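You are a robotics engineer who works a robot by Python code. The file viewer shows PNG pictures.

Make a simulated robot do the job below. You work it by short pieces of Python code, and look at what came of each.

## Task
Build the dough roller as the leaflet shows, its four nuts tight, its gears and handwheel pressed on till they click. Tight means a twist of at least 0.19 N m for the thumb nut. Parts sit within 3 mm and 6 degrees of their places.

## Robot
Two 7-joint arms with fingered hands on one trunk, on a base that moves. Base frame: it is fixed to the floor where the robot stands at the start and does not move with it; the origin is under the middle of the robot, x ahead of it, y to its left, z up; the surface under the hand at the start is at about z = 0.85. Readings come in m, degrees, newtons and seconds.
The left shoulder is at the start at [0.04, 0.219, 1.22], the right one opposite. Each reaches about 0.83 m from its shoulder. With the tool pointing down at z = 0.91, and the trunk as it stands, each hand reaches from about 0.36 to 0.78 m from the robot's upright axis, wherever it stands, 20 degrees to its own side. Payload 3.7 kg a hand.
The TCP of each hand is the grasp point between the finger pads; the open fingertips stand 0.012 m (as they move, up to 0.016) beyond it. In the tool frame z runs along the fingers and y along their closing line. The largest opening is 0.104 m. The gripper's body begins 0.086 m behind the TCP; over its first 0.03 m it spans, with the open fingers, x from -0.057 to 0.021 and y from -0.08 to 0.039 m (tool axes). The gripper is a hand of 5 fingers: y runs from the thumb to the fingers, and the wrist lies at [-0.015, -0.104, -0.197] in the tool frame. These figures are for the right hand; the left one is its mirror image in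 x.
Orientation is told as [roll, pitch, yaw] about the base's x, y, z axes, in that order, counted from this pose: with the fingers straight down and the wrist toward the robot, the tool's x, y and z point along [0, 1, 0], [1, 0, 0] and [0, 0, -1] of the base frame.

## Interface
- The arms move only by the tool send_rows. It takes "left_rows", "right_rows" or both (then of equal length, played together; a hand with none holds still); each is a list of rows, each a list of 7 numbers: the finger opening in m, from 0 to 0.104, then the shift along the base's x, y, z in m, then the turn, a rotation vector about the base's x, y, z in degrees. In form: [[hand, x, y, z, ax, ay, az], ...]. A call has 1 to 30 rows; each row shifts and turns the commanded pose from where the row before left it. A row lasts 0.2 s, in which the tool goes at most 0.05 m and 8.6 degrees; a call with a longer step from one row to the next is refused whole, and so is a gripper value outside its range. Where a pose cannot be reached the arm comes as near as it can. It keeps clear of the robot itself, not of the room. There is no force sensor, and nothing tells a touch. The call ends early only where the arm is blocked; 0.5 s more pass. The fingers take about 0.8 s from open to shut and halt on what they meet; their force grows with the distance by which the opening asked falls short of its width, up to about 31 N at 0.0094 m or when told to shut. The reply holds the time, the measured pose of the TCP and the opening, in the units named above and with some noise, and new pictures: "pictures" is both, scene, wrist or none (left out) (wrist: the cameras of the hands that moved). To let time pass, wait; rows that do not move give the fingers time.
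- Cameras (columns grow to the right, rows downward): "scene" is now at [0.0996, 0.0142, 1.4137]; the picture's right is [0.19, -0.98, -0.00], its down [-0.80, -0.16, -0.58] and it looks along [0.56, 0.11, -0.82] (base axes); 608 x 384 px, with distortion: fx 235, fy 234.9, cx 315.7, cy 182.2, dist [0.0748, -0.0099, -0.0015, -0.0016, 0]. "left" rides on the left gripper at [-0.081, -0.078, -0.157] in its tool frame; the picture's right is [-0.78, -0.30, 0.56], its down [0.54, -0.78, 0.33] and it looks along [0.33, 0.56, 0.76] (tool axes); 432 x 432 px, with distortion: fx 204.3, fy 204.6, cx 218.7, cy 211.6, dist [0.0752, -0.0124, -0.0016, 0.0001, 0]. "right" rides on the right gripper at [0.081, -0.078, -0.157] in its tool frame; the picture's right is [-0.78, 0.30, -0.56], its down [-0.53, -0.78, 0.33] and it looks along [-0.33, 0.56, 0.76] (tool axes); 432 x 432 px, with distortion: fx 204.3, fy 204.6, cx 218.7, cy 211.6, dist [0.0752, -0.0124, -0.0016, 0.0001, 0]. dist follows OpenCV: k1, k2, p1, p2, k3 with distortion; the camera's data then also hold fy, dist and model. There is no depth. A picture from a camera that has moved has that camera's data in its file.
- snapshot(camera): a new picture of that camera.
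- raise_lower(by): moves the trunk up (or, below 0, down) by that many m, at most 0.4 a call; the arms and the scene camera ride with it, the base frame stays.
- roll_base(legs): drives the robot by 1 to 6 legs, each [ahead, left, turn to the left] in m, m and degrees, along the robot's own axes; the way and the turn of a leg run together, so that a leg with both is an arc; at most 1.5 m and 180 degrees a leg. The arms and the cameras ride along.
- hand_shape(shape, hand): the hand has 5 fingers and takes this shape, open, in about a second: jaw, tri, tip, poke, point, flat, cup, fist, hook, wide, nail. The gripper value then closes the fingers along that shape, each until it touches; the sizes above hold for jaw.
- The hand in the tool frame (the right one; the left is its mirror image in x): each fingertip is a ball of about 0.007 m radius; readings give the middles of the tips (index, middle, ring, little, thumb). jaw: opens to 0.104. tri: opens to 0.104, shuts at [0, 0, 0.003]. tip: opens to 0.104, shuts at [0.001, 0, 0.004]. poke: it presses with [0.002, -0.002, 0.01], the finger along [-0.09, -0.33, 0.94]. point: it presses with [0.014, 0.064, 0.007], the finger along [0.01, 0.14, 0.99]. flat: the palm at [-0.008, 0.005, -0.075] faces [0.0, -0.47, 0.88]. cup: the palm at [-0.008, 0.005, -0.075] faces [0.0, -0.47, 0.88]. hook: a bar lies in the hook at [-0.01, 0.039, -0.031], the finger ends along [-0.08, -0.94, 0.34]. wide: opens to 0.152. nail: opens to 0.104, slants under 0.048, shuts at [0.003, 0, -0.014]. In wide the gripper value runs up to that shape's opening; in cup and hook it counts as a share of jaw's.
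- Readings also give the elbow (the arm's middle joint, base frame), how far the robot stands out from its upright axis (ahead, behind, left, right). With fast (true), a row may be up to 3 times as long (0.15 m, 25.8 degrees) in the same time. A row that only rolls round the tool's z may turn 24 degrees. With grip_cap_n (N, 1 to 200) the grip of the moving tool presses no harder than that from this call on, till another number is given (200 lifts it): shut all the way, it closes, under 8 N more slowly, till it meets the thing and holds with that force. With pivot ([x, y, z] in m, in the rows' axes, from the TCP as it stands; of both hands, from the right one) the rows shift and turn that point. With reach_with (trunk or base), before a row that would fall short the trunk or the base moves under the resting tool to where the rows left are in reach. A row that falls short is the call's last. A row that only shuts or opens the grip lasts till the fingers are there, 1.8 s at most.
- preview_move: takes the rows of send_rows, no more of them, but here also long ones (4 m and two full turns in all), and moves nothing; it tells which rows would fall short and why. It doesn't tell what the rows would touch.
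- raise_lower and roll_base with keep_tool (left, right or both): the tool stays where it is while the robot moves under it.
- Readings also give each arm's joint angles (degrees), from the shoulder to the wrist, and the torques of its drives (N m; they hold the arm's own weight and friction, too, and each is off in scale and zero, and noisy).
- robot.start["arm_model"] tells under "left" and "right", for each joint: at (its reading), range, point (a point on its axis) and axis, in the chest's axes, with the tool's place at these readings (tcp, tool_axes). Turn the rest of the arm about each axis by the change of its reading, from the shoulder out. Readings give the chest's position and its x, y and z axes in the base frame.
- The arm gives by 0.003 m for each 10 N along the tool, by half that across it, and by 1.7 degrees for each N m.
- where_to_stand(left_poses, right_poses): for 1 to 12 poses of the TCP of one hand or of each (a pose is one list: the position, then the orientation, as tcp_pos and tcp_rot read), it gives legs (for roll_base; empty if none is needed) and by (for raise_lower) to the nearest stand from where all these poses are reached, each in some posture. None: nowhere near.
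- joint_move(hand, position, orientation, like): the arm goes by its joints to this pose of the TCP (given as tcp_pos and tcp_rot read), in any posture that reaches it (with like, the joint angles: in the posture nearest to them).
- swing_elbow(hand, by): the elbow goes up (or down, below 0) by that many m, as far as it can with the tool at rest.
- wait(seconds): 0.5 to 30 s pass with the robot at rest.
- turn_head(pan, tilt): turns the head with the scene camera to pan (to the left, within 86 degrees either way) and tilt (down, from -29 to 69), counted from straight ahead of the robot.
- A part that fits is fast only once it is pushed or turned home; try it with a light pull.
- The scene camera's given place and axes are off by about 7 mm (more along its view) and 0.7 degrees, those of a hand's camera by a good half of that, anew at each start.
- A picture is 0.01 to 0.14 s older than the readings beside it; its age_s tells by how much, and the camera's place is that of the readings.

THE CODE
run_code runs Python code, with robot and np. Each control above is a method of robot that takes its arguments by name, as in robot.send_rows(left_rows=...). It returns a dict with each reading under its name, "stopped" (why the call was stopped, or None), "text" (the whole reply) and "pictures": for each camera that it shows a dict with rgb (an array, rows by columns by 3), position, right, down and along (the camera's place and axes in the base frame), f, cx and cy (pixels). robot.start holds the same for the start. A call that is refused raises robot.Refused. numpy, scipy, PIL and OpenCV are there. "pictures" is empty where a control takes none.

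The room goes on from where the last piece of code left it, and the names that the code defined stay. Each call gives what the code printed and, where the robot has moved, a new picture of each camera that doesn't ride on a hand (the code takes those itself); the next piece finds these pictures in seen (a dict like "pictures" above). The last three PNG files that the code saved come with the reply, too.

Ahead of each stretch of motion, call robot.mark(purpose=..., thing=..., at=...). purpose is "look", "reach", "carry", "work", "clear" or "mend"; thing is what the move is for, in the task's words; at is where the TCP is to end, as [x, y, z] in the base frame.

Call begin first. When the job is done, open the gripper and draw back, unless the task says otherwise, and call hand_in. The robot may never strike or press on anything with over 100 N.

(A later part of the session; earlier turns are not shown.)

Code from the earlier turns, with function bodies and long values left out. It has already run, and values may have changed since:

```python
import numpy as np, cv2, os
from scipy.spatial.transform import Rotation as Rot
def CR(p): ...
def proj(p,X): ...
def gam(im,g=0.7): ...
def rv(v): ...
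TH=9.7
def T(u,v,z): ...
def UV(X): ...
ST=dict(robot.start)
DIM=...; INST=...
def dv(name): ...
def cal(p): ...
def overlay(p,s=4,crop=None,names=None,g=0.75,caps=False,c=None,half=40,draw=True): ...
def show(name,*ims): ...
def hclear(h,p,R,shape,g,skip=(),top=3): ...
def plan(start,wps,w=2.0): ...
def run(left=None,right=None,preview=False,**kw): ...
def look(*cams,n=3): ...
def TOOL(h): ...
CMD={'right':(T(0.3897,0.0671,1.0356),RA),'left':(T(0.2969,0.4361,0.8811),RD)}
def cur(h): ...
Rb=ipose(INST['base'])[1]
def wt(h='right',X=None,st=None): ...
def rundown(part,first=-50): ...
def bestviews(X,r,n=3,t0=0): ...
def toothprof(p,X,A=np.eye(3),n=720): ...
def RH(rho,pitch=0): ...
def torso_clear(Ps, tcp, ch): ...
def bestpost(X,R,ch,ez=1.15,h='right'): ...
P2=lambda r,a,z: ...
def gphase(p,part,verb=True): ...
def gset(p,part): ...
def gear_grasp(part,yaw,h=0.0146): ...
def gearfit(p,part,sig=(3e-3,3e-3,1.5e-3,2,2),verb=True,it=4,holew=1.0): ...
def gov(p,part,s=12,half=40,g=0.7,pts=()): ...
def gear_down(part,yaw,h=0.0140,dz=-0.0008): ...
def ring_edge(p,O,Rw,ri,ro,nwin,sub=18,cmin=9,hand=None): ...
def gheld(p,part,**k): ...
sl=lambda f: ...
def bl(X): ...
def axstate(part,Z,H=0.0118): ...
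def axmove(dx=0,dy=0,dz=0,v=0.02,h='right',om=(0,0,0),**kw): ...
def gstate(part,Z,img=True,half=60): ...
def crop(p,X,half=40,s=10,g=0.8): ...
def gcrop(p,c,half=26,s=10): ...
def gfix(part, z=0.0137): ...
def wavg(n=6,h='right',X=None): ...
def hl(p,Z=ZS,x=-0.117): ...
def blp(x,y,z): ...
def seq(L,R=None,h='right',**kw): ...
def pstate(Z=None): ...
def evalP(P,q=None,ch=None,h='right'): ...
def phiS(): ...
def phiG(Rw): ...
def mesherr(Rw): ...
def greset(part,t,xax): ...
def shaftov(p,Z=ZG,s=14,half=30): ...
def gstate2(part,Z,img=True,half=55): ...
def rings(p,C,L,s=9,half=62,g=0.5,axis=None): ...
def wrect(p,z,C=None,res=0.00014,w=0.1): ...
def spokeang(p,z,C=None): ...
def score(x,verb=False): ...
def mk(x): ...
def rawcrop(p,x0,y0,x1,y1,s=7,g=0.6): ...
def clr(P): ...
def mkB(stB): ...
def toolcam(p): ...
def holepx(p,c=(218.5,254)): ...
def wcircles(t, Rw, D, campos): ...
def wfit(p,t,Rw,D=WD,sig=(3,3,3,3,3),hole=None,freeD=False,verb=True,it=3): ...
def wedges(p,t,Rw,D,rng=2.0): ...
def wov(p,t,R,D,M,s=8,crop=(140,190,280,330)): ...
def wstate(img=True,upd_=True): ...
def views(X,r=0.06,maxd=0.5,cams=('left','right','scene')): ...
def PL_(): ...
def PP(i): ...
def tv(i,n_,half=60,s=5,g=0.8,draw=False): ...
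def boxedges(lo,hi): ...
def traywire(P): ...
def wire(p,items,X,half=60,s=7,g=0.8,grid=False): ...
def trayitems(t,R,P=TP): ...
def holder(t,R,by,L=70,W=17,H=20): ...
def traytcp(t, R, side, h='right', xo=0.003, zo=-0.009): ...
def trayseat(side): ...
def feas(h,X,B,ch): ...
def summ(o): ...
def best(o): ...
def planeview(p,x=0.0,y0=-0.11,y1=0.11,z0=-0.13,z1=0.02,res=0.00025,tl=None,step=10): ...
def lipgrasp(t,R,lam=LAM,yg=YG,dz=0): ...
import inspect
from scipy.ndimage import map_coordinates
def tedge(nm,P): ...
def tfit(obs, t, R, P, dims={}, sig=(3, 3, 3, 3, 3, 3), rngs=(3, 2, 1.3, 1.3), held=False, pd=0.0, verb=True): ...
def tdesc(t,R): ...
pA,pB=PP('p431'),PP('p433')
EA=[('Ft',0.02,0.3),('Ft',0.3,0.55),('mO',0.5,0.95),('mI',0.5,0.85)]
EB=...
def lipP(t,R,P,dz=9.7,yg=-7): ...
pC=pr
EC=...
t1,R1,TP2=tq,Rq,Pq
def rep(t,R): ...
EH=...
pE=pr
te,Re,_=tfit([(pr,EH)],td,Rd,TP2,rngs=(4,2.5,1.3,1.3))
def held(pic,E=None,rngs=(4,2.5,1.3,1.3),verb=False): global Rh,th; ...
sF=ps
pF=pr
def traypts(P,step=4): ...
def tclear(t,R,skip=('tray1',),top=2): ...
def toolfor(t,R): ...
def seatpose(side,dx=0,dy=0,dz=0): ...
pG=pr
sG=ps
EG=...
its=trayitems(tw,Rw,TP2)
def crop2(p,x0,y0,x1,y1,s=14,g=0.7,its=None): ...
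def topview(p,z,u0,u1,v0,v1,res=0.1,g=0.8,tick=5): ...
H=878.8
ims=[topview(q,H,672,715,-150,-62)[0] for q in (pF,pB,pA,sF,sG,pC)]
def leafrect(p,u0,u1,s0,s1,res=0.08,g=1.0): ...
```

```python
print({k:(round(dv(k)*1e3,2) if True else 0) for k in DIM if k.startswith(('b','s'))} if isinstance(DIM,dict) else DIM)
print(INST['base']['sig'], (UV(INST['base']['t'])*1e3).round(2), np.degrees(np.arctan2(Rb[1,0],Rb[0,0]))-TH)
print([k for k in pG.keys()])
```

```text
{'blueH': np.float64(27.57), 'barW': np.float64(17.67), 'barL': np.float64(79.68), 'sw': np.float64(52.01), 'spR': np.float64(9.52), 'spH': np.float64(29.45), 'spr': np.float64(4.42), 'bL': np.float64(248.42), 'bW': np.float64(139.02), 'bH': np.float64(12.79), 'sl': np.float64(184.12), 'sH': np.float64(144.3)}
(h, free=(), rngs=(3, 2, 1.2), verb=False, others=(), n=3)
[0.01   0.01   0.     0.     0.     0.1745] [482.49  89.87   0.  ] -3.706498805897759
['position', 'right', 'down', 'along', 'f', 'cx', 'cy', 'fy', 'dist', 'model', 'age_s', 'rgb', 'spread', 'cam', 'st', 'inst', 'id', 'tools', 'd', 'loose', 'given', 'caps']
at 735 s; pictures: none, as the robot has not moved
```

```python
def baseview(p,z,x0,x1,y0,y1,res=0.05,g=0.7,tick=2):
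    xs=np.arange(x0,x1,res); ys=np.arange(y1,y0,-res); Xx,Yy=np.meshgrid(xs,ys); o=blp(0,0,z)
    X=o+Xx[...,None]*1e-3*Rb[:,0]+Yy[...,None]*1e-3*Rb[:,1]
    uv=proj(cal(p),X.reshape(-1,3)).reshape(*Xx.shape,2).astype(np.float32)
    raw=cv2.remap(p['rgb'],uv[...,0],uv[...,1],cv2.INTER_CUBIC); im=gam(raw,g).copy()
    for yy in np.arange(np.ceil(y0/tick)*tick,y1,tick):
        r=int((y1-yy)/res); im[min(r,im.shape[0]-1),::20]=(255,0,0); cv2.putText(im,str(int(yy)),(0,r),0,0.45,(255,0,0),1)
    for xx in np.arange(np.ceil(x0/5)*5,x1,5):
        c=int((xx-x0)/res); im[::20,min(c,im.shape[1]-1)]=(255,0,0); cv2.putText(im,str(int(xx)),(c-12,12),0,0.45,(255,0,0),1)
    return im,raw,xs,ys
print(pG['d'],bl(cal(pG)['position'])*1e3)
i1,r1,xs,ys=baseview(pG,35.1,-42,42,-66,-38); i2,r2,xs2,ys2=baseview(pG,35.1,-42,42,38,66)
show('a.png',np.vstack([i1,i2]))
for r_,y_ in ((r1,ys),(r2,ys2)):
  for xa,xb in ((-20,-5),(5,25)):
    pf=r_[:,(xs>xa)&(xs<xb)].astype(float).mean((1,2)); g=pf[10:]-pf[:-10]; yy=y_[5:-5]
    pk=[i for i in range(1,len(g)-1) if abs(g[i])>1.0 and abs(g[i])==np.abs(g[max(0,i-12):i+12]).max()]
    print([(round(yy[i],2),round(g[i],1)) for i in pk])
for r_,y_,c in ((r1,ys,-52),(r2,ys2,52)):
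    pf=r_[abs(y_-c)<2.5].astype(float).mean((0,2)); g=pf[10:]-pf[:-10]; xx=xs[5:-5]
    pk=[i for i in range(1,len(g)-1) if abs(g[i])>1.0 and abs(g[i])==np.abs(g[max(0,i-12):i+12]).max()]
    print([(round(xx[i],2),round(g[i],1)) for i in pk])
```

```text
[0. 0. 0. 0. 0. 0.] [ 57.588  -20.3303 299.8418]
[(np.float64(-41.1), np.float64(-9.7)), (np.float64(-43.05), np.float64(12.4)), (np.float64(-46.7), np.float64(-5.3)), (np.float64(-48.3), np.float64(2.2)), (np.float64(-54.4), np.float64(-10.1)), (np.float64(-56.9), np.float64(11.0)), (np.float64(-61.4), np.float64(-10.4)), (np.float64(-64.9), np.float64(3.6))]
[(np.float64(-38.3), np.float64(-1.0)), (np.float64(-41.15), np.float64(-8.4)), (np.float64(-43.25), np.float64(11.3)), (np.float64(-46.7), np.float64(-6.0)), (np.float64(-48.45), np.float64(2.6)), (np.float64(-54.5), np.float64(-10.3)), (np.float64(-57.1), np.float64(10.8)), (np.float64(-61.65), np.float64(-10.0)), (np.float64(-65.2), np.float64(5.1))]
[(np.float64(65.05), np.float64(-1.4)), (np.float64(63.65), np.float64(2.1)), (np.float64(62.05), np.float64(-16.8)), (np.float64(60.65), np.float64(9.7)), (np.float64(58.5), np.float64(1.2)), (np.float64(56.6), np.float64(-19.1)), (np.float64(50.9), np.float64(12.2)), (np.float64(46.65), np.float64(8.9)), (np.float64(42.7), np.float64(-16.3)), (np.float64(39.65), np.float64(-1.2))]
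[(np.float64(64.6), np.float64(-1.0)), (np.float64(61.95), np.float64(-15.1)), (np.float64(60.55), np.float64(8.3)), (np.float64(56.5), np.float64(-16.5)), (np.float64(50.85), np.float64(12.4)), (np.float64(46.55), np.float64(7.9)), (np.float64(42.7), np.float64(-14.4)), (np.float64(39.6), np.float64(-1.4))]
[(np.float64(-37.1), np.float64(-1.0)), (np.float64(-35.4), np.float64(4.7)), (np.float64(-31.8), np.float64(-14.5)), (np.float64(-25.0), np.float64(7.5)), (np.float64(-22.05), np.float64(1.9)), (np.float64(-19.85), np.float64(1.0)), (np.float64(29.95), np.float64(-1.3)), (np.float64(31.65), np.float64(6.0)), (np.float64(35.0), np.float64(-9.0)), (np.float64(38.3), np.float64(2.4)), (np.float64(40.15), np.float64(2.7))]
[(np.float64(-36.25), np.float64(-1.1)), (np.float64(-34.8), np.float64(2.7)), (np.float64(-31.1), np.float64(-19.0)), (np.float64(-23.25), np.float64(2.1)), (np.float64(29.25), np.float64(-1.2)), (np.float64(31.55), np.float64(12.9)), (np.float64(35.7), np.float64(-8.4)), (np.float64(40.15), np.float64(3.9))]
at 735 s; pictures: a.png
```

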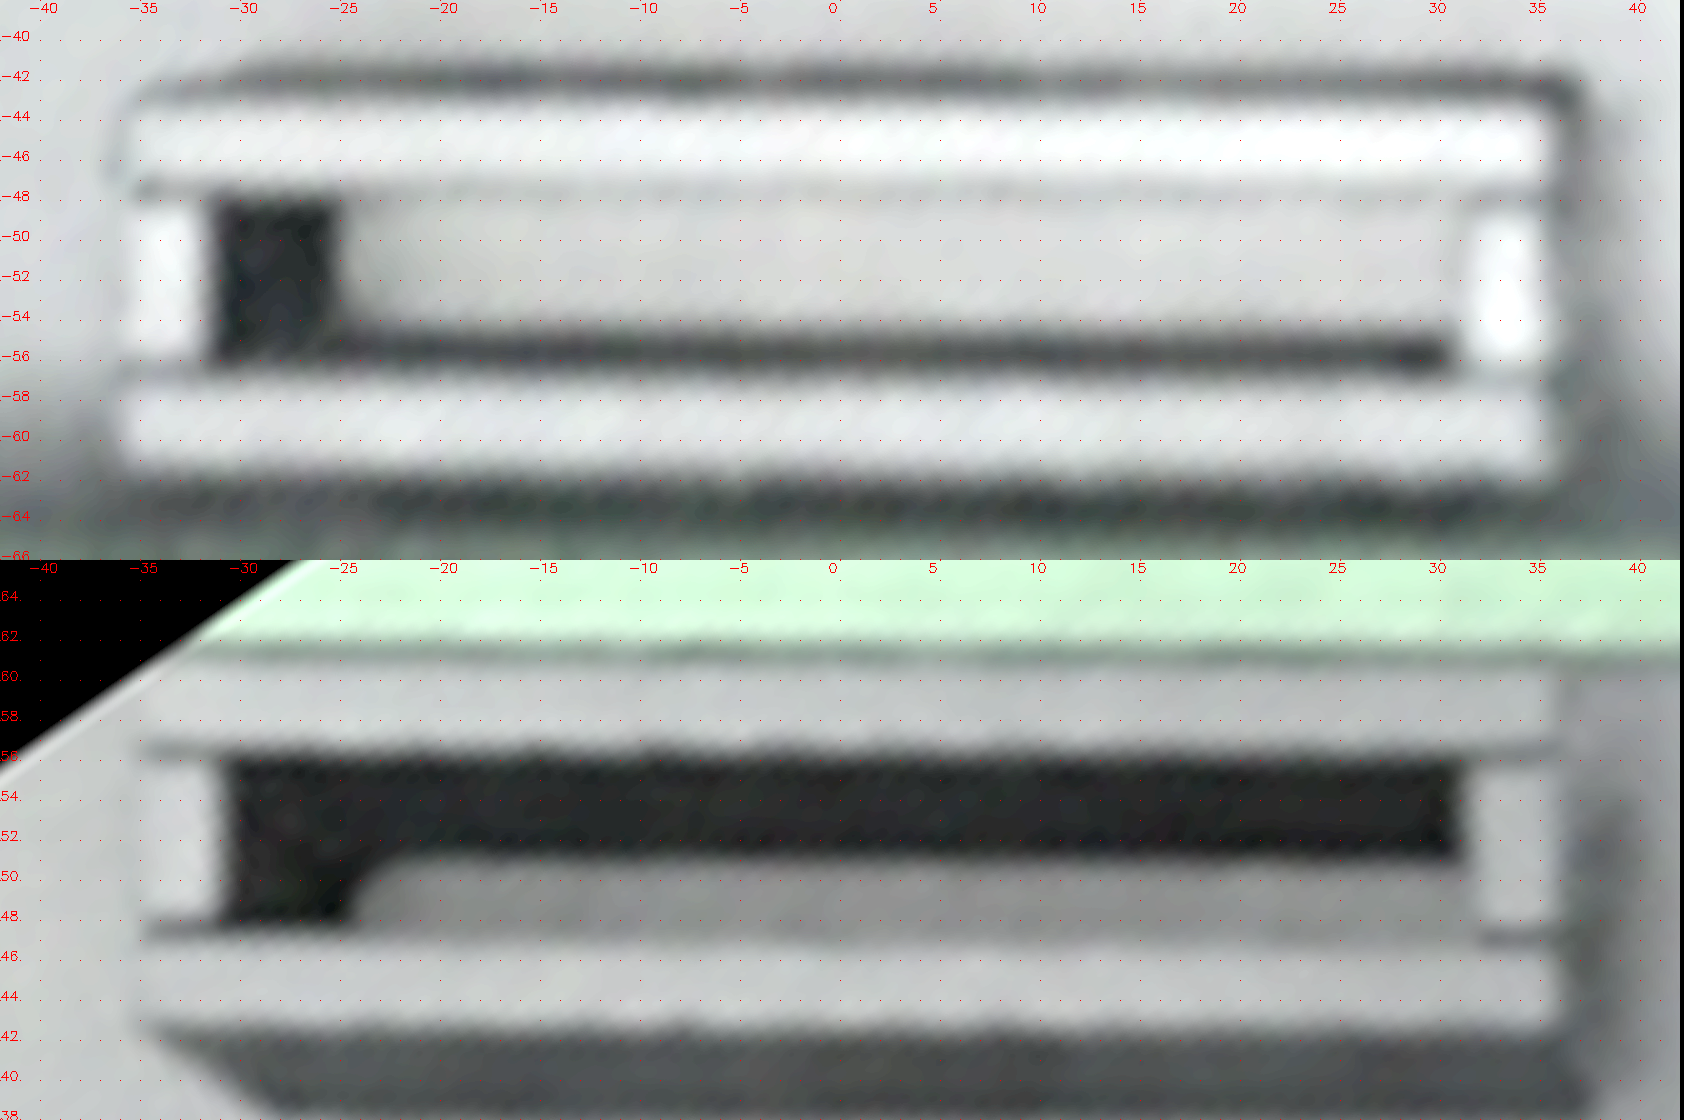

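```python
src=inspect.getsource(tfit).replace("held=False,pd=0.0,verb=True)","held=False,pd=0.0,verb=True,piv=np.zeros(3))").replace("return t+R@x[:3]*1e-3,R@rv(x[3:6]),Pn","return t+R@(x[:3]+piv-rv(x[3:6])@piv)*1e-3,R@rv(x[3:6]),Pn").replace("def tfit(","def tfit2(")
exec(src)
TP2['by']=5.4; TP2['bh']=66.0
PIV=np.array([69.,-7,5])
a,B=pE['tools']['right']; thE,RhE=B.T@(te-a),B.T@Re
def tabrep(t,R,side=-1):
    c=bl(t+R@np.array([0,TP2['by'],-TP2['bh']])*1e-3)*1e3; M=trayseat(side)[1].T@R
    print('  tab bottom',c.round(2),'rot(roll,pitch,yaw)',np.degrees(Rot.from_matrix(M).as_rotvec()).round(2)); return c
def w_(p,t,R): a,B=p['tools']['right']; return a+B@t,B@R
thF,RhF,PF=tfit2([(pF,EH)],thE,RhE,TP2,held=True,rngs=(5,3,1.3,1.3),sig=(.5,.5,.5,5,3,3),piv=PIV)
a,B=pG['tools']['right']
tabrep(a+B@thF,B@RhF)
EG2=EG+[('mVF',0.3,0.85),('mVB',0.1,0.9)]
for E_,dm,sg in ((EG,{},(3,3,3)),(EG,dict(W=1,lt=1),(3,3,3)),(EG,dict(W=1,lt=1),(.4,.4,.4)),(EG2,dict(W=1,lt=1),(.4,.4,.4)),(EG,dict(W=1,lt=1,L=0.5),(.4,.4,.2))):
    t_,R_,_=tfit2([(pG,E_)],thF,RhF,TP2,dims=dm,held=True,rngs=(5,3,1.3,1.3),sig=tuple(sg)+(5,3,3),piv=PIV); tabrep(*w_(pG,t_,R_))
```

```text
d [-0.38 -0.17 -0.03 -4.37 -0.6  -0.9 ] sd [0.16 0.26 0.39 0.22 0.2  0.13] {} 
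0Ft n29 -0.07/0.47  0Ft n25 0.08/0.25  0Bt n31 0.10/0.08  0Bt n20 -0.04/0.18  0mO n15 -0.02/0.15  0mO n19 -0.05/0.08  0mI n17 0.06/0.06  0mI n17 0.04/0.08  0pO n7 0.55/0.19  0pI n7 -0.62/0.13
  tab bottom [ -2.52 -85.3   49.02] rot(roll,pitch,yaw) [-0.2   0.23  0.11]
d [-0.49 -1.44 -2.39  1.33  0.87  0.57] sd [0.15 0.24 0.81 0.3  0.38 0.12] {} 
0Ft n29 -0.10/0.08  0Ft n30 -0.02/0.08  0Ft n27 0.01/0.06  0Bt n18 0.09/0.07  0Bt n20 0.06/0.06  0mO n15 -0.54/0.13  0mO n19 -0.76/0.15  0mI n16 0.86/0.09  0mI n17 0.78/0.12  0pO n7 0.33/0.05  0pI n7 -0.89/0.04
  tab bottom [ -4.21 -85.81  47.99] rot(roll,pitch,yaw) [1.12 1.11 0.67]
d [-0.31 -1.86 -3.55  0.56 -0.37  0.96] sd [0.12 0.65 1.9  0.34 0.78 0.22] {'W': (np.float64(59.6), np.float64(0.42)), 'lt': (np.float64(0.0), np.float64(0.07))} 
0Ft n28 0.03/0.08  0Ft n29 -0.00/0.09  0Ft n27 -0.03/0.04  0Bt n17 -0.07/0.09  0Bt n20 0.06/0.09  0mO n14 -0.01/0.09  0mO n18 0.00/0.15  0mI n16 0.01/0.10  0mI n17 -0.00/0.14  0pO n7 0.01/0.03  0pI n7 -0.00/0.06
  tab bottom [ -2.58 -87.62  45.15] rot(roll,pitch,yaw) [ 0.36 -0.14  1.06]
d [-0.15 -0.67 -0.06  0.09 -1.77  1.31] sd [0.08 0.2  0.4  0.22 0.17 0.09] {'W': (np.float64(58.87), np.float64(0.16)), 'lt': (np.float64(0.02), np.float64(0.07))} 
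0Ft n27 0.08/0.07  0Ft n29 -0.02/0.10  0Ft n27 -0.09/0.05  0Bt n17 -0.17/0.11  0Bt n20 0.17/0.15  0mO n14 -0.02/0.10  0mO n18 -0.00/0.16  0mI n16 0.02/0.08  0mI n17 -0.01/0.14  0pO n7 0.03/0.07  0pI n7 0.00/0.08
  tab bottom [ -0.72 -87.41  46.89] rot(roll,pitch,yaw) [-0.11 -1.53  1.43]
d [-0.04 -0.57 -0.52  0.07 -1.52  1.49] sd [0.09 0.29 0.72 0.24 0.29 0.12] {'W': (np.float64(59.05), np.float64(0.19)), 'lt': (np.float64(0.05), np.float64(0.07))} 
0Ft n27 0.29/0.10  0Ft n29 0.01/0.16  0Ft n27 -0.27/0.09  0Bt n17 0.05/0.08  0Bt n20 0.21/0.10  0mO n14 0.04/0.13  0mO n18 -0.06/0.14  0mI n16 0.12/0.11  0mI n17 0.00/0.14  0pO n7 0.07/0.09  0pI n7 -0.01/0.06  0mVF n1 0.90/0.00  0mVB n6 0.34/0.05
  tab bottom [ -0.96 -87.57  46.71] rot(roll,pitch,yaw) [-0.13 -1.28  1.6 ]
d [ 0.   -0.62 -0.01  0.15 -1.58  1.27] sd [0.22 0.16 0.2  0.24 0.3  0.12] {'W': (np.float64(58.8), np.float64(0.16)), 'lt': (np.float64(0.01), np.float64(0.07)), 'L': (np.float64(141.09), np.float64(0.58))} 
0Ft n27 0.06/0.08  0Ft n29 -0.01/0.09  0Ft n27 -0.09/0.05  0Bt n17 -0.15/0.10  0Bt n20 0.15/0.13  0mO n14 -0.02/0.10  0mO n18 -0.00/0.15  0mI n16 0.02/0.08  0mI n17 -0.01/0.13  0pO n7 0.02/0.06  0pI n7 0.00/0.08
  tab bottom [ -0.79 -87.26  47.16] rot(roll,pitch,yaw) [-0.05 -1.35  1.38]
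at 735 s; pictures: none, as the robot has not moved
```

```python
BR={'Ft':(0,-1,0),'Bt':(0,1,0),'mO':(1,0,0),'mI':(-1,0,0),'pO':(-1,0,0),'pI':(1,0,0),'mEB':(0,1,0),'mEF':(0,-1,0),'pEF':(0,-1,0),'pEB':(0,1,0)}
src2=src.replace("g=np.linalg.norm(prof[:,10:]-prof[:,:-10],axis=-1);","dp=prof[:,10:]-prof[:,:-10]; g=np.linalg.norm(dp,axis=-1)\n                if nm in BR:\n                    t_,R_,Pn=st(x); a,b=tedge(nm,Pn); X=t_+(a+(b-a)*s[:,None]+np.array(BR[nm]))*1e-3@R_.T\n                    if held: a_,B_=p['tools']['right']; X=a_+X@B_.T\n                    X0=X-(np.array(BR[nm])*1e-3@R_.T)@(B_.T if held else np.eye(3))\n                    sg=np.sign(((proj(Qs[k],X)-proj(Qs[k],X0))*nr).sum(1))[:,None]; pol=(dp@np.array([1.0,-0.6,1.0]) if nm!='mI' and nm!='pI' else dp.sum(-1))*sg; g=np.where(pol>0,g,0)\n               ")
exec(src2)
# the tray standing in its holder, three views
EB2=[e for e in EB if e[0] not in('mVF',)]
tq2,Rq2,Pq2=tfit2([(pA,EA),(pB,EB2),(pC,EC)],t1,R1,TP2,dims=dict(L=2,W=2,lh=1,lt=0.7),sig=(2,2,1.5,1,0.15,1),pd=0.4,rngs=(2,1.3,1.3)); tdesc(tq2,Rq2)
thE,RhE,_=tfit2([(pE,EH)],thE,RhE,Pq2,held=True,rngs=(2,1.3,1.3),sig=(1,1,1,2,2,2),piv=PIV); tdesc(*w_(pE,thE,RhE)); print(RhE.T@(-thE)*1e3)
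thF,RhF,PF=tfit2([(pF,EH)],thE,RhE,Pq2,held=True,rngs=(5,3,1.3,1.3),sig=(.5,.5,.5,5,3,3),piv=PIV); print(RhF.T@(-thF)*1e3)
tabrep(*w_(pG,thF,RhF))
for E_,dm,sg in ((EG,{},(3,3,3)),(EG,dict(W=1,lt=1),(3,3,3)),(EG,dict(W=1,lt=1),(.4,.4,.4)),(EG+[('mEB',.2,.8),('pEF',.2,.8)],dict(W=1,lt=1),(.4,.4,.4))):
    t_,R_,_=tfit2([(pG,E_)],thF,RhF,Pq2,dims=dm,held=True,rngs=(6,3,1.3,1.3),sig=tuple(sg)+(5,3,3),piv=PIV); tabrep(*w_(pG,t_,R_))
```

```text
d [ 0.01  0.27  0.56 -0.01 -0.06  0.05] sd [0.25 0.44 0.65 0.21 0.16 0.12] {'L': (np.float64(141.49), np.float64(0.4)), 'W': (np.float64(59.01), np.float64(0.22)), 'lh': (np.float64(11.9), np.float64(0.35)), 'lt': (np.float64(3.55), np.float64(0.05))} [-0.5  0.1 -0.1 -0.   0.  -0.1  0.5 -0.1  0.4]
0Ft n15 0.07/0.25  0Ft n11 0.00/0.13  0mO n7 -0.03/0.05  0mI n4 0.02/0.07  1Ft n25 -0.00/0.30  1Ft n22 0.05/0.13  1Bt n29 -0.04/0.14  1Bt n26 -0.07/0.06  1mO n13 0.05/0.10  1mO n16 -0.03/0.12  1mI n14 -0.12/0.10  1mI n15 0.06/0.07  1pO n14 -0.03/0.37  1pI n16 0.04/0.13  1mEB n2 0.07/0.00  2Ft n26 -0.02/0.22  2Ft n25 -0.05/0.09  2Bt n33 0.06/0.07  2Bt n26 0.00/0.05  2mO n14 0.02/0.15  2mO n18 -0.06/0.13  2mI n16 -0.01/0.11  2mI n17 0.08/0.08  2pO n22 -0.06/0.41  2pI n22 0.04/0.40
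uvz [ 700.1 -107.4  924.1] yaw 89.62 slope x 0.28 slope y 2.86
d [-0.21  0.22  0.19 -0.11  0.01  0.07] sd [0.11 0.28 0.53 0.19 0.24 0.13] {} 
0Ft n27 -0.03/0.12  0Ft n26 0.04/0.10  0Bt n34 0.05/0.07  0Bt n27 -0.04/0.07  0mO n15 -0.03/0.11  0mO n19 -0.08/0.11  0mI n16 0.05/0.09  0mI n17 0.07/0.07  0pO n7 0.45/0.36  0pI n7 -0.42/0.26
uvz [ 699.5 -106.   925.1] yaw 89.25 slope x -0.73 slope y 2.43
[69.8463 -6.8039  7.3516]
d [-0.17 -0.17 -0.02 -4.32 -0.5  -0.93] sd [0.15 0.26 0.39 0.22 0.2  0.13] {} 
0Ft n26 -0.19/0.10  0Ft n25 0.11/0.23  0Bt n30 0.16/0.10  0Bt n20 -0.07/0.18  0mO n15 -0.00/0.15  0mO n19 -0.06/0.08  0mI n17 0.07/0.06  0mI n17 0.03/0.08  0pO n7 0.49/0.19  0pI n7 -0.66/0.10
[70.0372 -6.7946  7.3817]
  tab bottom [ -2.68 -85.23  49.37] rot(roll,pitch,yaw) [-0.27  0.35  0.16]
d [-0.45 -1.48 -2.22  1.4   0.81  0.5 ] sd [0.15 0.24 0.8  0.3  0.37 0.12] {} 
0Ft n29 -0.10/0.09  0Ft n30 -0.02/0.08  0Ft n27 0.01/0.05  0Bt n18 0.09/0.09  0Bt n20 0.05/0.05  0mO n15 -0.54/0.14  0mO n19 -0.75/0.14  0mI n16 0.87/0.10  0mI n17 0.78/0.13  0pO n7 0.32/0.06  0pI n7 -0.85/0.05
  tab bottom [ -4.24 -85.61  48.47] rot(roll,pitch,yaw) [1.14 1.16 0.66]
d [-0.93 -1.32 -1.7   0.45 -0.83  0.98] sd [0.26 0.62 1.8  0.32 0.72 0.2 ] {'W': (np.float64(59.01), np.float64(0.4)), 'lt': (np.float64(1.27), np.float64(0.08))} 
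0Ft n28 0.03/0.08  0Ft n29 0.00/0.10  0Ft n27 -0.03/0.05  0Bt n18 -0.09/0.09  0Bt n20 0.09/0.09  0mO n14 -0.10/0.12  0mO n18 -0.14/0.14  0mI n16 0.10/0.09  0mI n17 0.14/0.15  0pO n7 -0.69/0.06  0pI n7 0.74/0.05
  tab bottom [ -2.79 -87.18  46.78] rot(roll,pitch,yaw) [ 0.19 -0.48  1.14]
d [-0.71 -0.69  0.03  0.21 -1.44  1.16] sd [0.2  0.2  0.39 0.23 0.2  0.1 ] {'W': (np.float64(58.62), np.float64(0.16)), 'lt': (np.float64(1.28), np.float64(0.08))} 
0Ft n28 0.06/0.08  0Ft n29 -0.00/0.11  0Ft n27 -0.09/0.05  0Bt n18 -0.13/0.07  0Bt n20 0.13/0.13  0mO n14 -0.11/0.12  0mO n18 -0.14/0.14  0mI n16 0.10/0.08  0mI n17 0.14/0.15  0pO n7 -0.51/0.08  0pI n7 0.89/0.05
  tab bottom [ -1.83 -87.05  47.73] rot(roll,pitch,yaw) [-0.05 -1.09  1.32]
d [-0.63 -0.82 -0.2   0.34 -1.3   1.12] sd [0.17 0.19 0.45 0.21 0.2  0.09] {'W': (np.float64(58.73), np.float64(0.16)), 'lt': (np.float64(1.29), np.float64(0.08))} 
0Ft n28 0.08/0.08  0Ft n29 0.02/0.10  0Ft n27 -0.06/0.05  0Bt n18 -0.05/0.08  0Bt n20 0.19/0.12  0mO n14 -0.10/0.11  0mO n18 -0.18/0.13  0mI n16 0.13/0.09  0mI n17 0.11/0.13  0pO n7 -0.40/0.06  0pI n7 1.02/0.05  0mEB n2 -0.46/0.15  0pEF n2 0.20/0.00
  tab bottom [ -1.92 -86.97  47.7 ] rot(roll,pitch,yaw) [ 0.08 -0.95  1.28]
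at 735 s; pictures: none, as the robot has not moved
```

```python
def eprof(p,t,R,P,nm,s0,s1,rg=6):
    a,b=tedge(nm,P); s=np.linspace(s0,s1,30); X=t+(a+(b-a)*s[:,None])*1e-3@R.T; q=cal(p)
    uv=proj(q,X); d=uv[-1]-uv[0]; d=proj(q,X+(b-a)*1e-6@R.T)-uv; d/=np.linalg.norm(d,axis=1)[:,None]; nr=np.c_[-d[:,1],d[:,0]]
    v=proj(q,X+np.array(BR[nm])*1e-3@R.T)-uv; sc=(v*nr).sum(1); nr*=np.sign(sc)[:,None]
    o=np.arange(-rg,rg+.01,0.5); G=uv[:,None]+nr[:,None]*o[None,:,None]; im=p['rgb'].astype(float)
    pf=np.stack([map_coordinates(im[...,c],[G[...,1],G[...,0]],order=3,mode='nearest') for c in range(3)],-1).mean(0)
    print(nm,s0,s1,'px/mm %.2f'%abs(sc).mean()); print('  o',' '.join('%4.1f'%x for x in o)); print('  Y',' '.join('%4.0f'%x for x in pf.mean(1))); print('  C',' '.join('%4.0f'%x for x in pf@np.array([-.5,1,-.5])))
t_,R_,_=tfit2([(pG,EG)],thF,RhF,Pq2,held=True,rngs=(6,3,1.3,1.3),sig=(3,3,3,5,3,3),piv=PIV,verb=False); tG,RG=t_,R_
for e in (('mO',0.15,0.4),('mO',0.7,0.92),('Bt',0.08,0.25),('Bt',0.55,0.72),('Ft',0.08,0.25),('Ft',0.7,0.9),('pO',0.75,0.92)):
    eprof(pG,*w_(pG,tG,RG),Pq2,*e,rg=5); eprof(pE,*w_(pE,thE,RhE),Pq2,*e,rg=5)
```

```text
mO 0.15 0.4 px/mm 1.75
  o -5.0 -4.5 -4.0 -3.5 -3.0 -2.5 -2.0 -1.5 -1.0 -0.5  0.0  0.5  1.0  1.5  2.0  2.5  3.0  3.5  4.0  4.5  5.0
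  Y   97   97   97   97   97   97   97   97   95   95   97  103  108  110  110  109  112  121  131  132  121
  C   21   21   21   21   21   20   20   18   15   12    9    6    4    3    3    2    2    2    2    2    2
mO 0.15 0.4 px/mm 1.72
  o -5.0 -4.5 -4.0 -3.5 -3.0 -2.5 -2.0 -1.5 -1.0 -0.5  0.0  0.5  1.0  1.5  2.0  2.5  3.0  3.5  4.0  4.5  5.0
  Y   87   87   87   87   87   87   86   86   89   95  105  116  122  124  124  124  124  125  126  128  126
  C   19   19   19   19   19   18   18   17   15   13   10    8    6    4    3    3    3    3    3    3    3
mO 0.7 0.92 px/mm 1.87
  o -5.0 -4.5 -4.0 -3.5 -3.0 -2.5 -2.0 -1.5 -1.0 -0.5  0.0  0.5  1.0  1.5  2.0  2.5  3.0  3.5  4.0  4.5  5.0
  Y   99   99   99   99   99   99  100  100   99   97   97  103  111  117  119  119  118  123  135  149  151
  C   23   23   23   23   23   22   22   20   18   15   12    9    6    4    3    3    2    2    2    2    2
mO 0.7 0.92 px/mm 1.85
  o -5.0 -4.5 -4.0 -3.5 -3.0 -2.5 -2.0 -1.5 -1.0 -0.5  0.0  0.5  1.0  1.5  2.0  2.5  3.0  3.5  4.0  4.5  5.0
  Y   76   81   84   86   87   88   88   88   90   95  103  112  118  121  121  120  119  119  119  120  121
  C   18   18   19   19   19   19   19   18   17   14   12    9    7    5    4    4    3    3    3    3    3
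Bt 0.08 0.25 px/mm 1.05
  o -5.0 -4.5 -4.0 -3.5 -3.0 -2.5 -2.0 -1.5 -1.0 -0.5  0.0  0.5  1.0  1.5  2.0  2.5  3.0  3.5  4.0  4.5  5.0
  Y   99   99   99   99   99   99   99   99   99  100  105  113  118  120  121  121  121  121  122  122  122
  C   23   23   23   23   23   22   21   19   16   13   10    7    5    4    3    2    2    2    2    2    2
Bt 0.08 0.25 px/mm 1.03
  o -5.0 -4.5 -4.0 -3.5 -3.0 -2.5 -2.0 -1.5 -1.0 -0.5  0.0  0.5  1.0  1.5  2.0  2.5  3.0  3.5  4.0  4.5  5.0
  Y   81   83   84   85   87   88   88   89   90   95  105  115  121  123  123  123  123  123  122  122  121
  C    3    3    3    3    3    3    3    3    3    3    3    3    3    3    3    3    3    3    3    3    3
Bt 0.55 0.72 px/mm 0.95
  o -5.0 -4.5 -4.0 -3.5 -3.0 -2.5 -2.0 -1.5 -1.0 -0.5  0.0  0.5  1.0  1.5  2.0  2.5  3.0  3.5  4.0  4.5  5.0
  Y  106  106  106  105  105  105  105  105  106  112  125  138  145  148  148  148  149  149  150  151  151
  C   24   24   24   24   23   23   21   19   16   13    9    7    5    3    3    2    2    2    2    2    2
Bt 0.55 0.72 px/mm 0.92
  o -5.0 -4.5 -4.0 -3.5 -3.0 -2.5 -2.0 -1.5 -1.0 -0.5  0.0  0.5  1.0  1.5  2.0  2.5  3.0  3.5  4.0  4.5  5.0
  Y   54   55   55   56   57   58   59   60   64   73   89  104  112  114  113  113  113  113  113  114  114
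  C    2    2    2    2    2    3    3    3    3    3    3    3    3    3    3    3    3    3    3    3    3
Ft 0.08 0.25 px/mm 1.29
  o -5.0 -4.5 -4.0 -3.5 -3.0 -2.5 -2.0 -1.5 -1.0 -0.5  0.0  0.5  1.0  1.5  2.0  2.5  3.0  3.5  4.0  4.5  5.0
  Y   98   99   99  100  101  102  101   94   87   92  119  152  167  161  151  146  146  147  148  149  149
  C   22   22   22   22   22   21   19   16   13   10    7    5    3    3    2    2    2    2    2    2    2
Ft 0.08 0.25 px/mm 1.30
  o -5.0 -4.5 -4.0 -3.5 -3.0 -2.5 -2.0 -1.5 -1.0 -0.5  0.0  0.5  1.0  1.5  2.0  2.5  3.0  3.5  4.0  4.5  5.0
  Y   70   70   70   70   70   70   71   72   75   81   91  101  108  111  111  111  110  110  110  110  111
  C   16   16   16   16   16   15   14   13   11   10    8    6    5    4    3    3    3    3    3    3    3
Ft 0.7 0.9 px/mm 1.10
  o -5.0 -4.5 -4.0 -3.5 -3.0 -2.5 -2.0 -1.5 -1.0 -0.5  0.0  0.5  1.0  1.5  2.0  2.5  3.0  3.5  4.0  4.5  5.0
  Y   51   52   53   54   55   55   55   58   73  107  157  205  236  247  247  247  246  245  244  244  243
  C   12   12   12   12   12   11   10    8    6    4    3    2    1    1    1    1    1    1    1    1    1
Ft 0.7 0.9 px/mm 1.11
  o -5.0 -4.5 -4.0 -3.5 -3.0 -2.5 -2.0 -1.5 -1.0 -0.5  0.0  0.5  1.0  1.5  2.0  2.5  3.0  3.5  4.0  4.5  5.0
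  Y   68   67   64   60   55   52   52   56   65   83  107  131  142  136  126  121  121  122  122  122  121
  C   16   15   15   15   14   14   13   12   11    9    8    6    5    4    3    3    3    3    3    3    3
pO 0.75 0.92 px/mm 1.15
  o -5.0 -4.5 -4.0 -3.5 -3.0 -2.5 -2.0 -1.5 -1.0 -0.5  0.0  0.5  1.0  1.5  2.0  2.5  3.0  3.5  4.0  4.5  5.0
  Y   56   56   57   57   57   56   56   54   55   66   94  132  165  183  188  185  168  138  116  124  149
  C   13   13   13   13   13   12   12   11    9    8    6    5    4    3    3    3    3    2    2    2    2
pO 0.75 0.92 px/mm 1.17
  o -5.0 -4.5 -4.0 -3.5 -3.0 -2.5 -2.0 -1.5 -1.0 -0.5  0.0  0.5  1.0  1.5  2.0  2.5  3.0  3.5  4.0  4.5  5.0
  Y   79   79   78   77   77   76   77   77   76   73   74   79   85   89   89   88   84   78   71   65   61
  C   18   18   18   18   18   17   16   15   13   11    9    7    5    4    3    3    3    3    3    2    2
at 735 s; pictures: none, as the robot has not moved
```

```python
src3=src2.replace("g=np.where(pol>0,g,0)\n","g=np.where(pol>0,g,0)\n                    if nm in CHR: g=4*np.maximum(0,(dp@np.array([.5,-1,.5]))*sg)\n")
exec(src3); CHR=('mO','pO')
ES=[('Ft',0.05,0.3),('Ft',0.3,0.6),('Ft',0.6,0.92),('Bt',0.06,0.3),('Bt',0.3,0.5),('Bt',0.5,0.75),('mO',0.1,0.5),('mO',0.5,0.95),('pO',0.72,0.95)]
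tE2,RE2,PE2=tfit2([(pE,ES)],thE,RhE,Pq2,dims=dict(L=2),held=True,rngs=(1.3,1.3),sig=(.3,.3,.1,2,.1,2),piv=PIV)
for sg in ((3,3,3),(1,1,1),(.4,.4,.4)):
    t_,R_,_=tfit2([(pG,ES)],tG+RG@(RG.T@((thF+RhF@PIV*1e-3)-(tG+RG@PIV*1e-3)))*0,RG,PE2,held=True,rngs=(1.3,1.3),sig=(3,3,3,5,3,3),piv=PIV,verb=False) if sg[0]==3 else tfit2([(pG,ES)],thF+RhF@PIV*1e-3-RG@PIV*1e-3,RG,PE2,held=True,rngs=(2,1.3,1.3),sig=tuple(sg)+(5,3,3),piv=PIV)
    print(R_.T@(-t_)*1e3); tabrep(*w_(pG,t_,R_))
```

```text
d [ 0.09  0.12 -0.02 -0.21 -0.04  0.08] sd [0.11 0.12 0.1  0.21 0.11 0.09] {'L': (np.float64(141.97), np.float64(0.29))} 
0Ft n27 -0.06/0.10  0Ft n31 -0.02/0.10  0Ft n28 0.08/0.21  0Bt n24 0.10/0.06  0Bt n18 0.01/0.06  0Bt n20 -0.05/0.06  0mO n13 0.05/0.16  0mO n19 -0.04/0.21  0pO n6 -0.02/0.24
[70.1106 -4.9649 10.049 ]
  tab bottom [ -4.32 -85.33  48.45] rot(roll,pitch,yaw) [1.38 1.49 0.49]
d [-0.12 -1.57 -2.12  0.3   0.08 -0.09] sd [0.12 0.24 0.7  0.21 0.32 0.11] {} 
0Ft n29 -0.17/0.10  0Ft n30 -0.03/0.08  0Ft n27 0.06/0.07  0Bt n24 0.16/0.11  0Bt n18 0.01/0.08  0Bt n20 0.01/0.07  0mO n14 0.13/0.24  0mO n19 -0.11/0.22  0pO n6 -0.05/0.22
[70.1196 -5.1454  9.5045]
  tab bottom [ -4.02 -85.18  48.7 ] rot(roll,pitch,yaw) [1.44 1.25 0.57]
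d [-0.08 -1.22 -1.06  0.45 -0.38  0.07] sd [0.11 0.24 0.69 0.22 0.31 0.12] {} 
0Ft n29 -0.18/0.09  0Ft n30 -0.09/0.08  0Ft n28 0.01/0.05  0Bt n24 0.13/0.10  0Bt n18 0.05/0.08  0Bt n20 0.11/0.07  0mO n14 0.23/0.24  0mO n18 -0.18/0.25  0pO n6 -0.04/0.21
[70.1137 -5.4989  8.4304]
  tab bottom [ -3.43 -84.82  49.24] rot(roll,pitch,yaw) [1.6  0.78 0.71]
at 735 s; pictures: none, as the robot has not moved
```

```python
th,Rh,_=tfit2([(pG,ES)],thF+RhF@PIV*1e-3-RG@PIV*1e-3,RG,PE2,held=True,rngs=(2,1.3,1.3),sig=(1,1,1,5,3,3),piv=PIV,verb=False)
TP2=dict(PE2); TP2['by']=5.4; TP2['bh']=66.0
def tabpose(side,x=0,y=0,z=39,om=(0,0,0)):
    R=trayseat(side)[1]@rv(np.array(om,float)); return blp(x,side*52+y,z)-R@np.array([0,TP2['by'],-TP2['bh']])*1e-3,R
def lag():
    a,B=TOOL('right'); return a-CMD['right'][0],B@CMD['right'][1].T
a1,B1=toolfor(*tabpose(-1,0,-2,46)); a2,B2=toolfor(*tabpose(-1,0,0,39.5)); dl,Rl=lag(); print(Rb.T@dl*1e3)
comp=np.array([dl[0],dl[1],dl[2]])*0.7
P=plan(cur('right'),[dict(p=a1-comp,R=B2,v=0.009),dict(p=a2-comp,R=B2,v=0.004)]); print(len(P))
for p_,R_,g_ in P: print((bl(p_+comp)*1e3).round(1),hclear('right',p_+comp,R_,'tri',0.005,skip=('tray1',),top=1),tclear(p_+comp+R_@th,R_@Rh))
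run(right=P); wt()
def hfit(p,E=None,rngs=(2.5,1.3,1.3),sg=1.0,verb=False,side=-1):
    global th,Rh
    t_,R_,_=tfit2([(p,E or ES)],th,Rh,TP2,held=True,rngs=rngs,sig=(sg,sg,sg,5,3,3),piv=PIV,verb=verb)
    print('in-hand change deg',np.degrees(Rot.from_matrix(Rh.T@R_).as_rotvec()).round(2),'TCP in tray',(R_.T@(-t_)*1e3).round(1)); th,Rh=t_,R_
    return tabrep(*w_(p,th,Rh),side)
pr=look('right'); ps=look('scene'); pH=pr; c=hfit(pr,verb=True)
its=trayitems(*w_(pr,th,Rh),TP2)
show('r.png',crop2(pr,0,100,290,432,s=5,its=its)); show('s.png',wire(ps,its,blp(0,-52,60),half=45,s=11),wire(ps,[],blp(0,-52,60),half=45,s=11))
```

```text
[-2.2188  0.5709  1.7276]
8
[ 68.6 -95.2 121.8] [(37.6, 'cap1', 'ix1')] [(21.6, 'base'), (23.9, 'red1')]
[ 68.9 -89.5 121.8] [(32.3, 'cap1', 'ix1')] [(17.3, 'base'), (19.1, 'cap2')]
[ 69.3 -81.4 121.7] [(24.5, 'cap1', 'ix2')] [(12.6, 'base'), (13.4, 'cap2')]
[ 69.7 -73.2 121.6] [(16.4, 'cap1', 'ix2')] [(11.3, 'base'), (11.5, 'cap2')]
[ 70.  -66.7 120.7] [(9.9, 'cap1', 'ix2')] [(10.2, 'base'), (11.6, 'nutA')]
[ 70.1 -63.6 118.2] [(6.7, 'cap1', 'ix2')] [(7.6, 'base'), (9.0, 'silver')]
[ 70.1 -62.8 115.8] [(5.9, 'cap1', 'ix2')] [(5.2, 'base'), (8.2, 'silver')]
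[ 70.1 -62.5 115. ] [(5.7, 'cap1', 'ix2')] [(4.4, 'base'), (7.9, 'silver')]
right uvz [546.5  24.2 972. ] rpy [ 1.1 23.3 -2.3] gap 0.0056 E [ 455. -277. 1236.] q [93.3, 51.1, -99.8, 101.2, 77.0, -79.9, 84.6] t 736.6
   off [-3.5  1.7  1.4] [ 0.3  0.2 -0.1]
   F tool [-0.3 -1.1 -1.2] Mz -0.041
d [-0.02 -0.69  0.24 -1.67 -4.61 -0.09] sd [1.   0.33 1.   1.2  0.6  0.19] {} 
0Ft n26 -0.05/0.12  0Ft n28 0.07/0.12  0Ft n26 -0.02/0.05  0Bt n21 -0.02/0.37  0Bt n17 -0.01/0.07  0Bt n20 -0.04/0.07
in-hand change deg [-1.67 -4.61 -0.09] TCP in tray [70.5 -4.6  9.2]
  tab bottom [  3.45 -53.51  33.62] rot(roll,pitch,yaw) [-1.38 -4.34 -0.01]
at 737 s; pictures: scene, r.png, s.png
```

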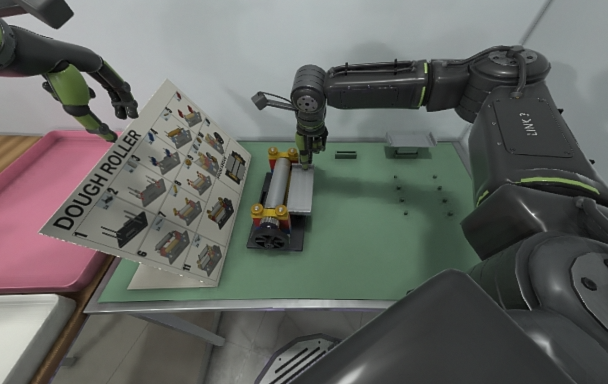

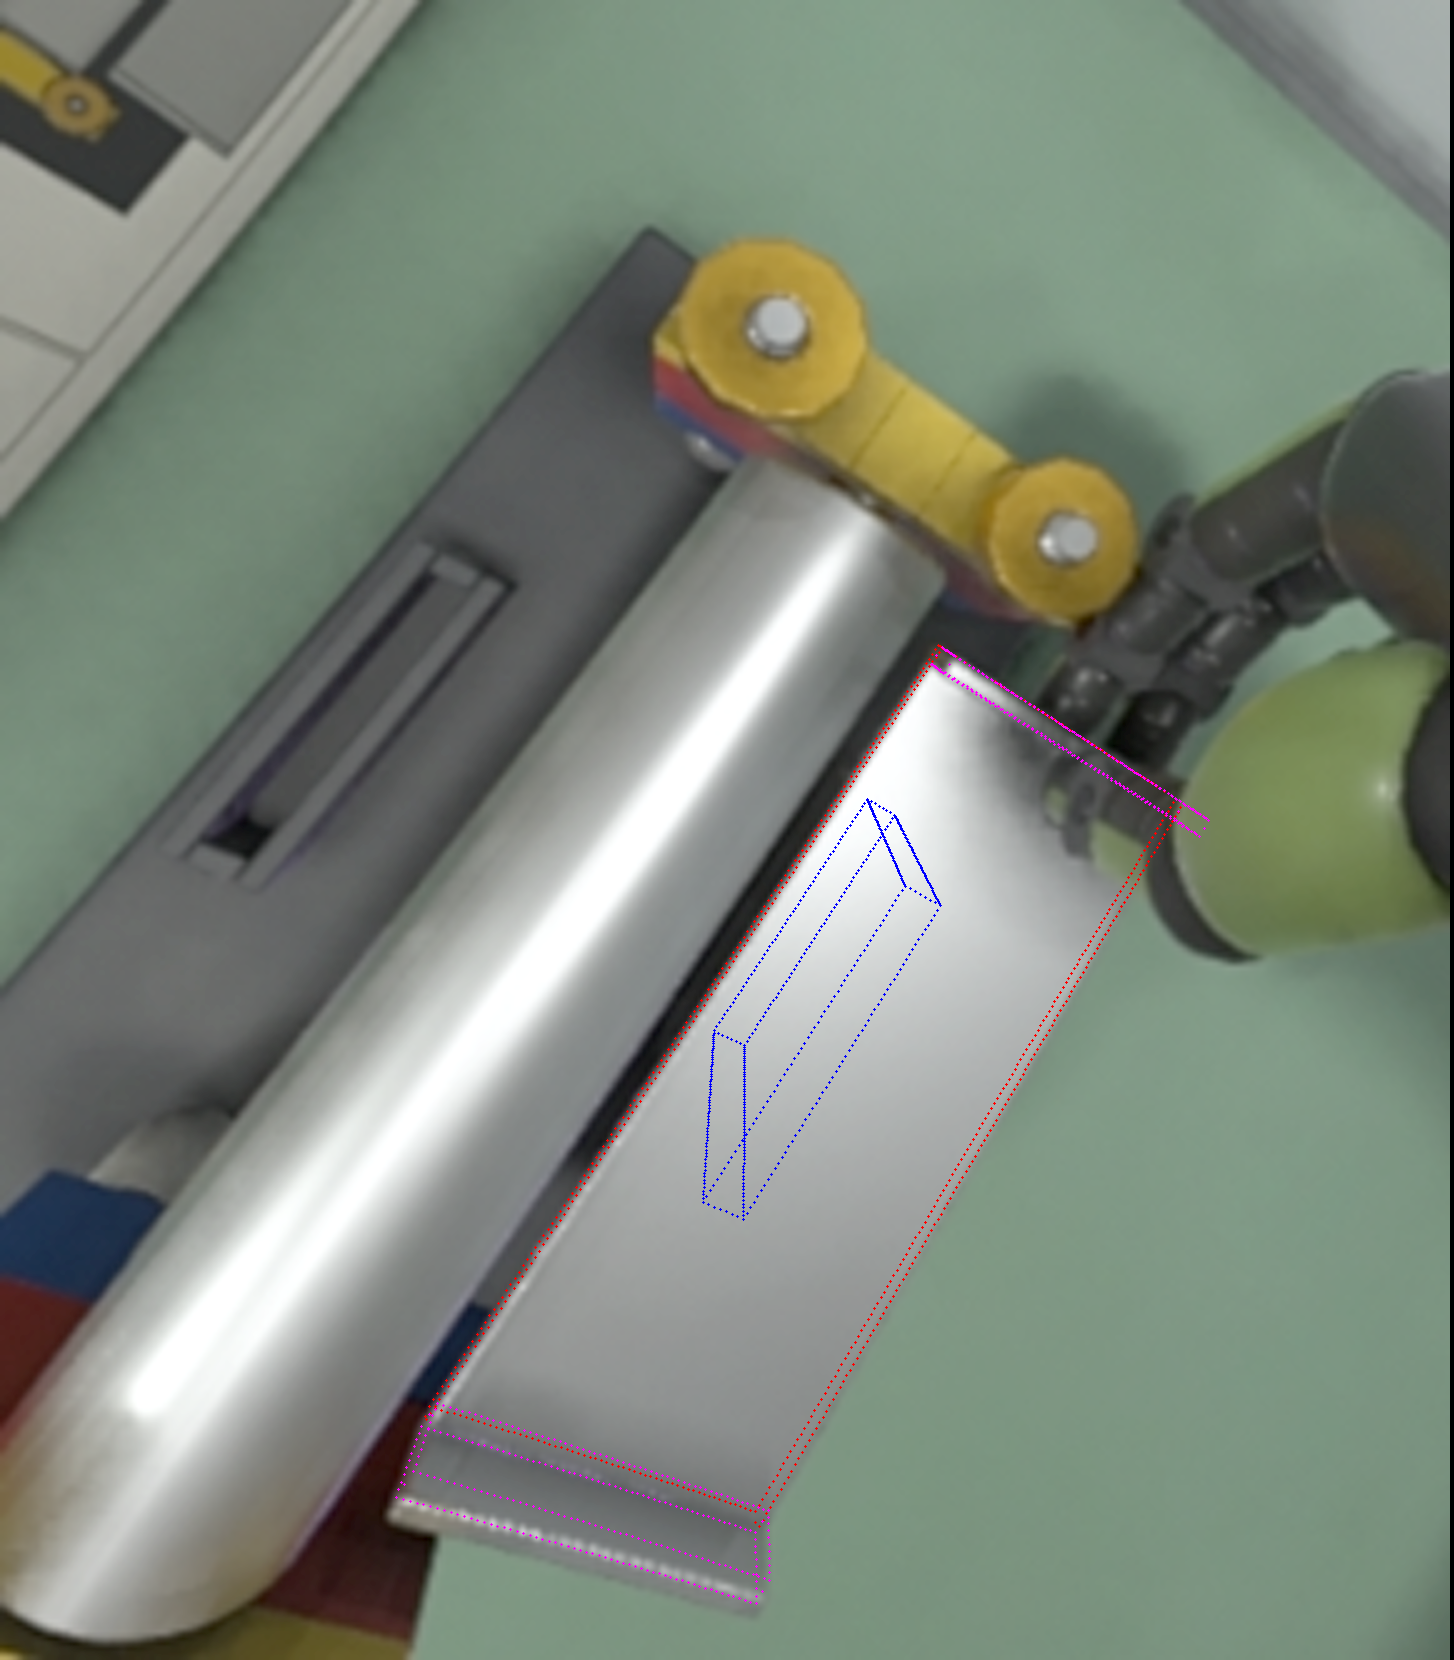

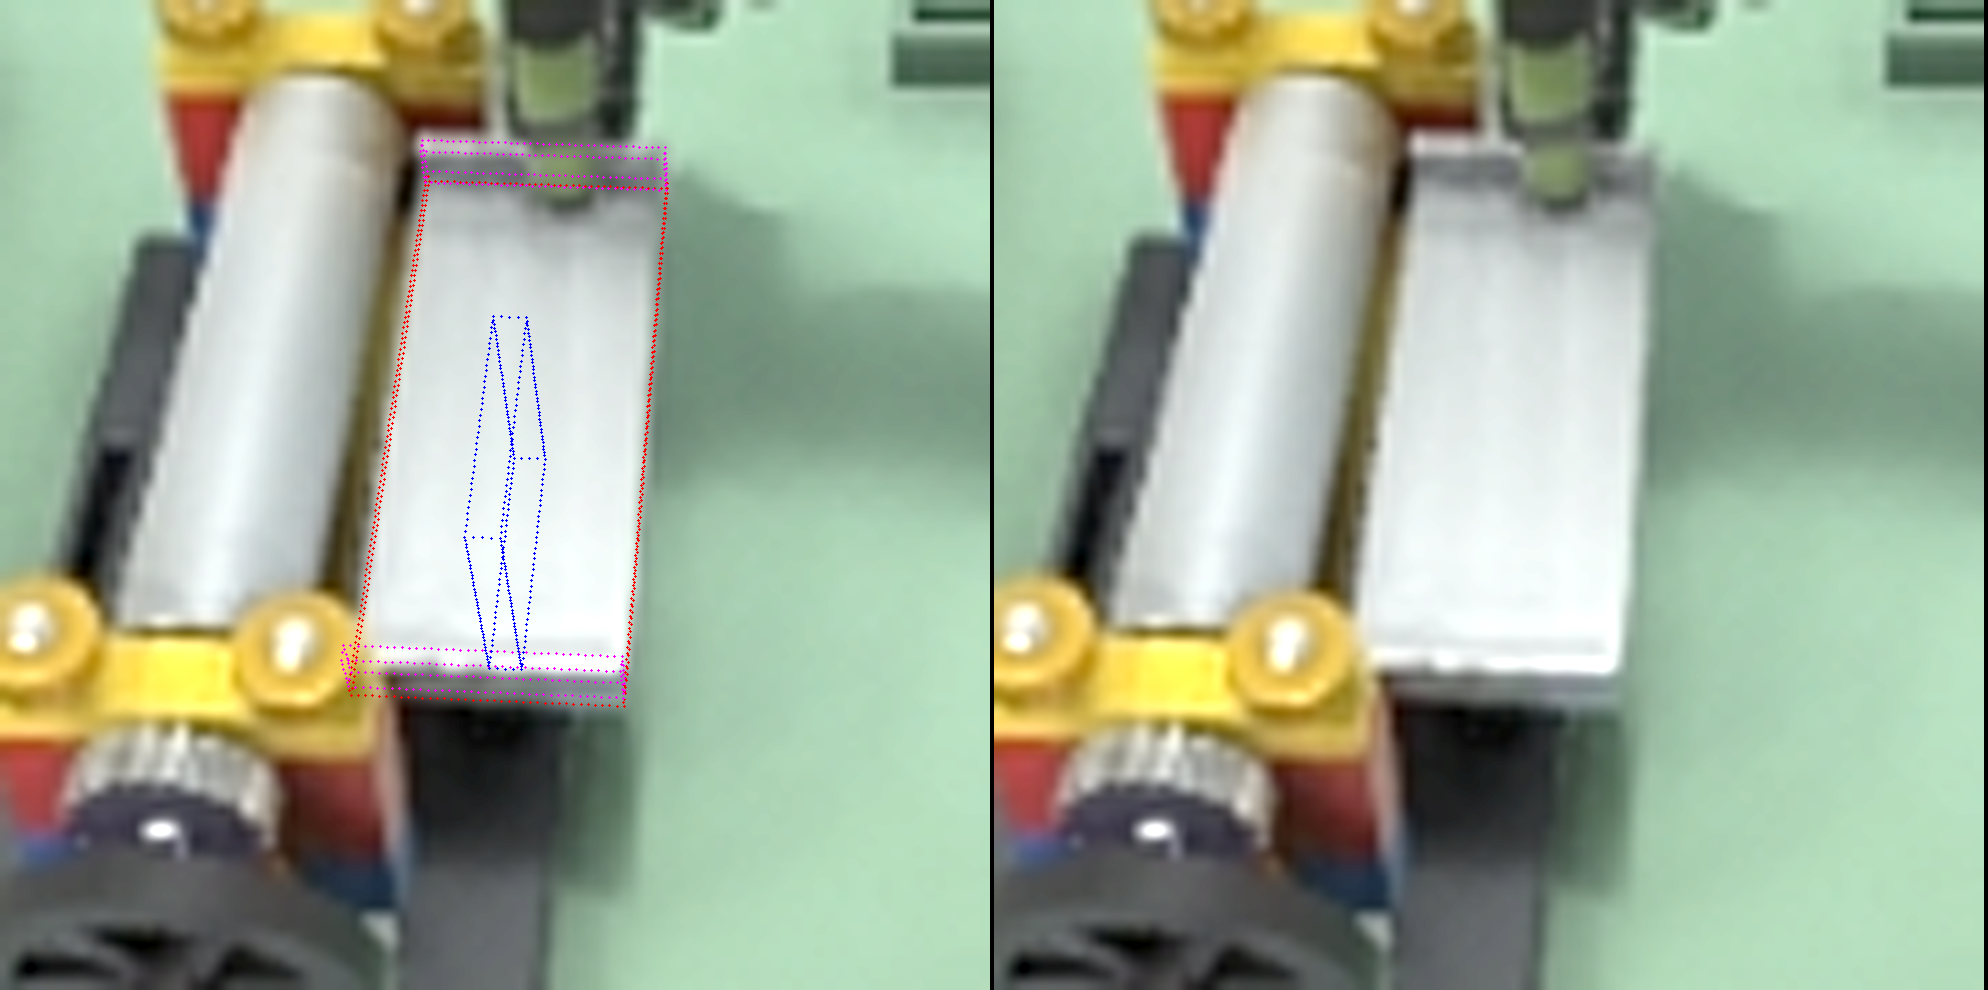

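```python
print(ST['right_fingertips'],ST['right_finger_gap'])
ES2=[('Ft',0.05,0.3),('Ft',0.3,0.6),('Ft',0.6,0.92),('Bt',0.06,0.3),('Bt',0.3,0.5),('Bt',0.5,0.75),('mO',0.1,0.45),('mO',0.45,0.8)]
c=hfit(pH,ES2,rngs=(5,3,1.3,1.3),verb=True,sg=2)
its=trayitems(*w_(pH,th,Rh),TP2)
show('a.png',crop2(pG,175,215,245,285),crop2(pH,175,215,245,285))
show('b.png',crop2(pH,65,365,165,432,s=18,its=its))
show('c.png',crop2(pH,175,215,245,285,its=its),wire(ps,its,blp(0,-52,60),half=40,s=12))
```

```text
[[0.0069, 0.0061, 0.0016], [-0.0099, 0.0068, 0.0018], [-0.0245, -0.0043, -0.0649], [-0.0368, -0.006, -0.0707], [-0.0005, -0.0052, 0.0017]] 0.0056
d [-1.33  0.28  0.99  1.    0.11 -0.02] sd [0.78 0.24 0.74 0.41 0.57 0.2 ] {} 
0Ft n26 -0.05/0.11  0Ft n28 0.07/0.11  0Ft n27 -0.01/0.05  0Bt n21 -0.02/0.41  0Bt n17 0.01/0.08  0Bt n20 -0.05/0.07  0mO n12 0.01/0.13  0mO n13 -0.01/0.15
in-hand change deg [ 1.    0.11 -0.02] TCP in tray [71.8 -4.8  8.2]
  tab bottom [  1.9  -51.94  34.81] rot(roll,pitch,yaw) [-0.38 -4.23  0.  ]
at 737 s; pictures: a.png, b.png, c.png
```

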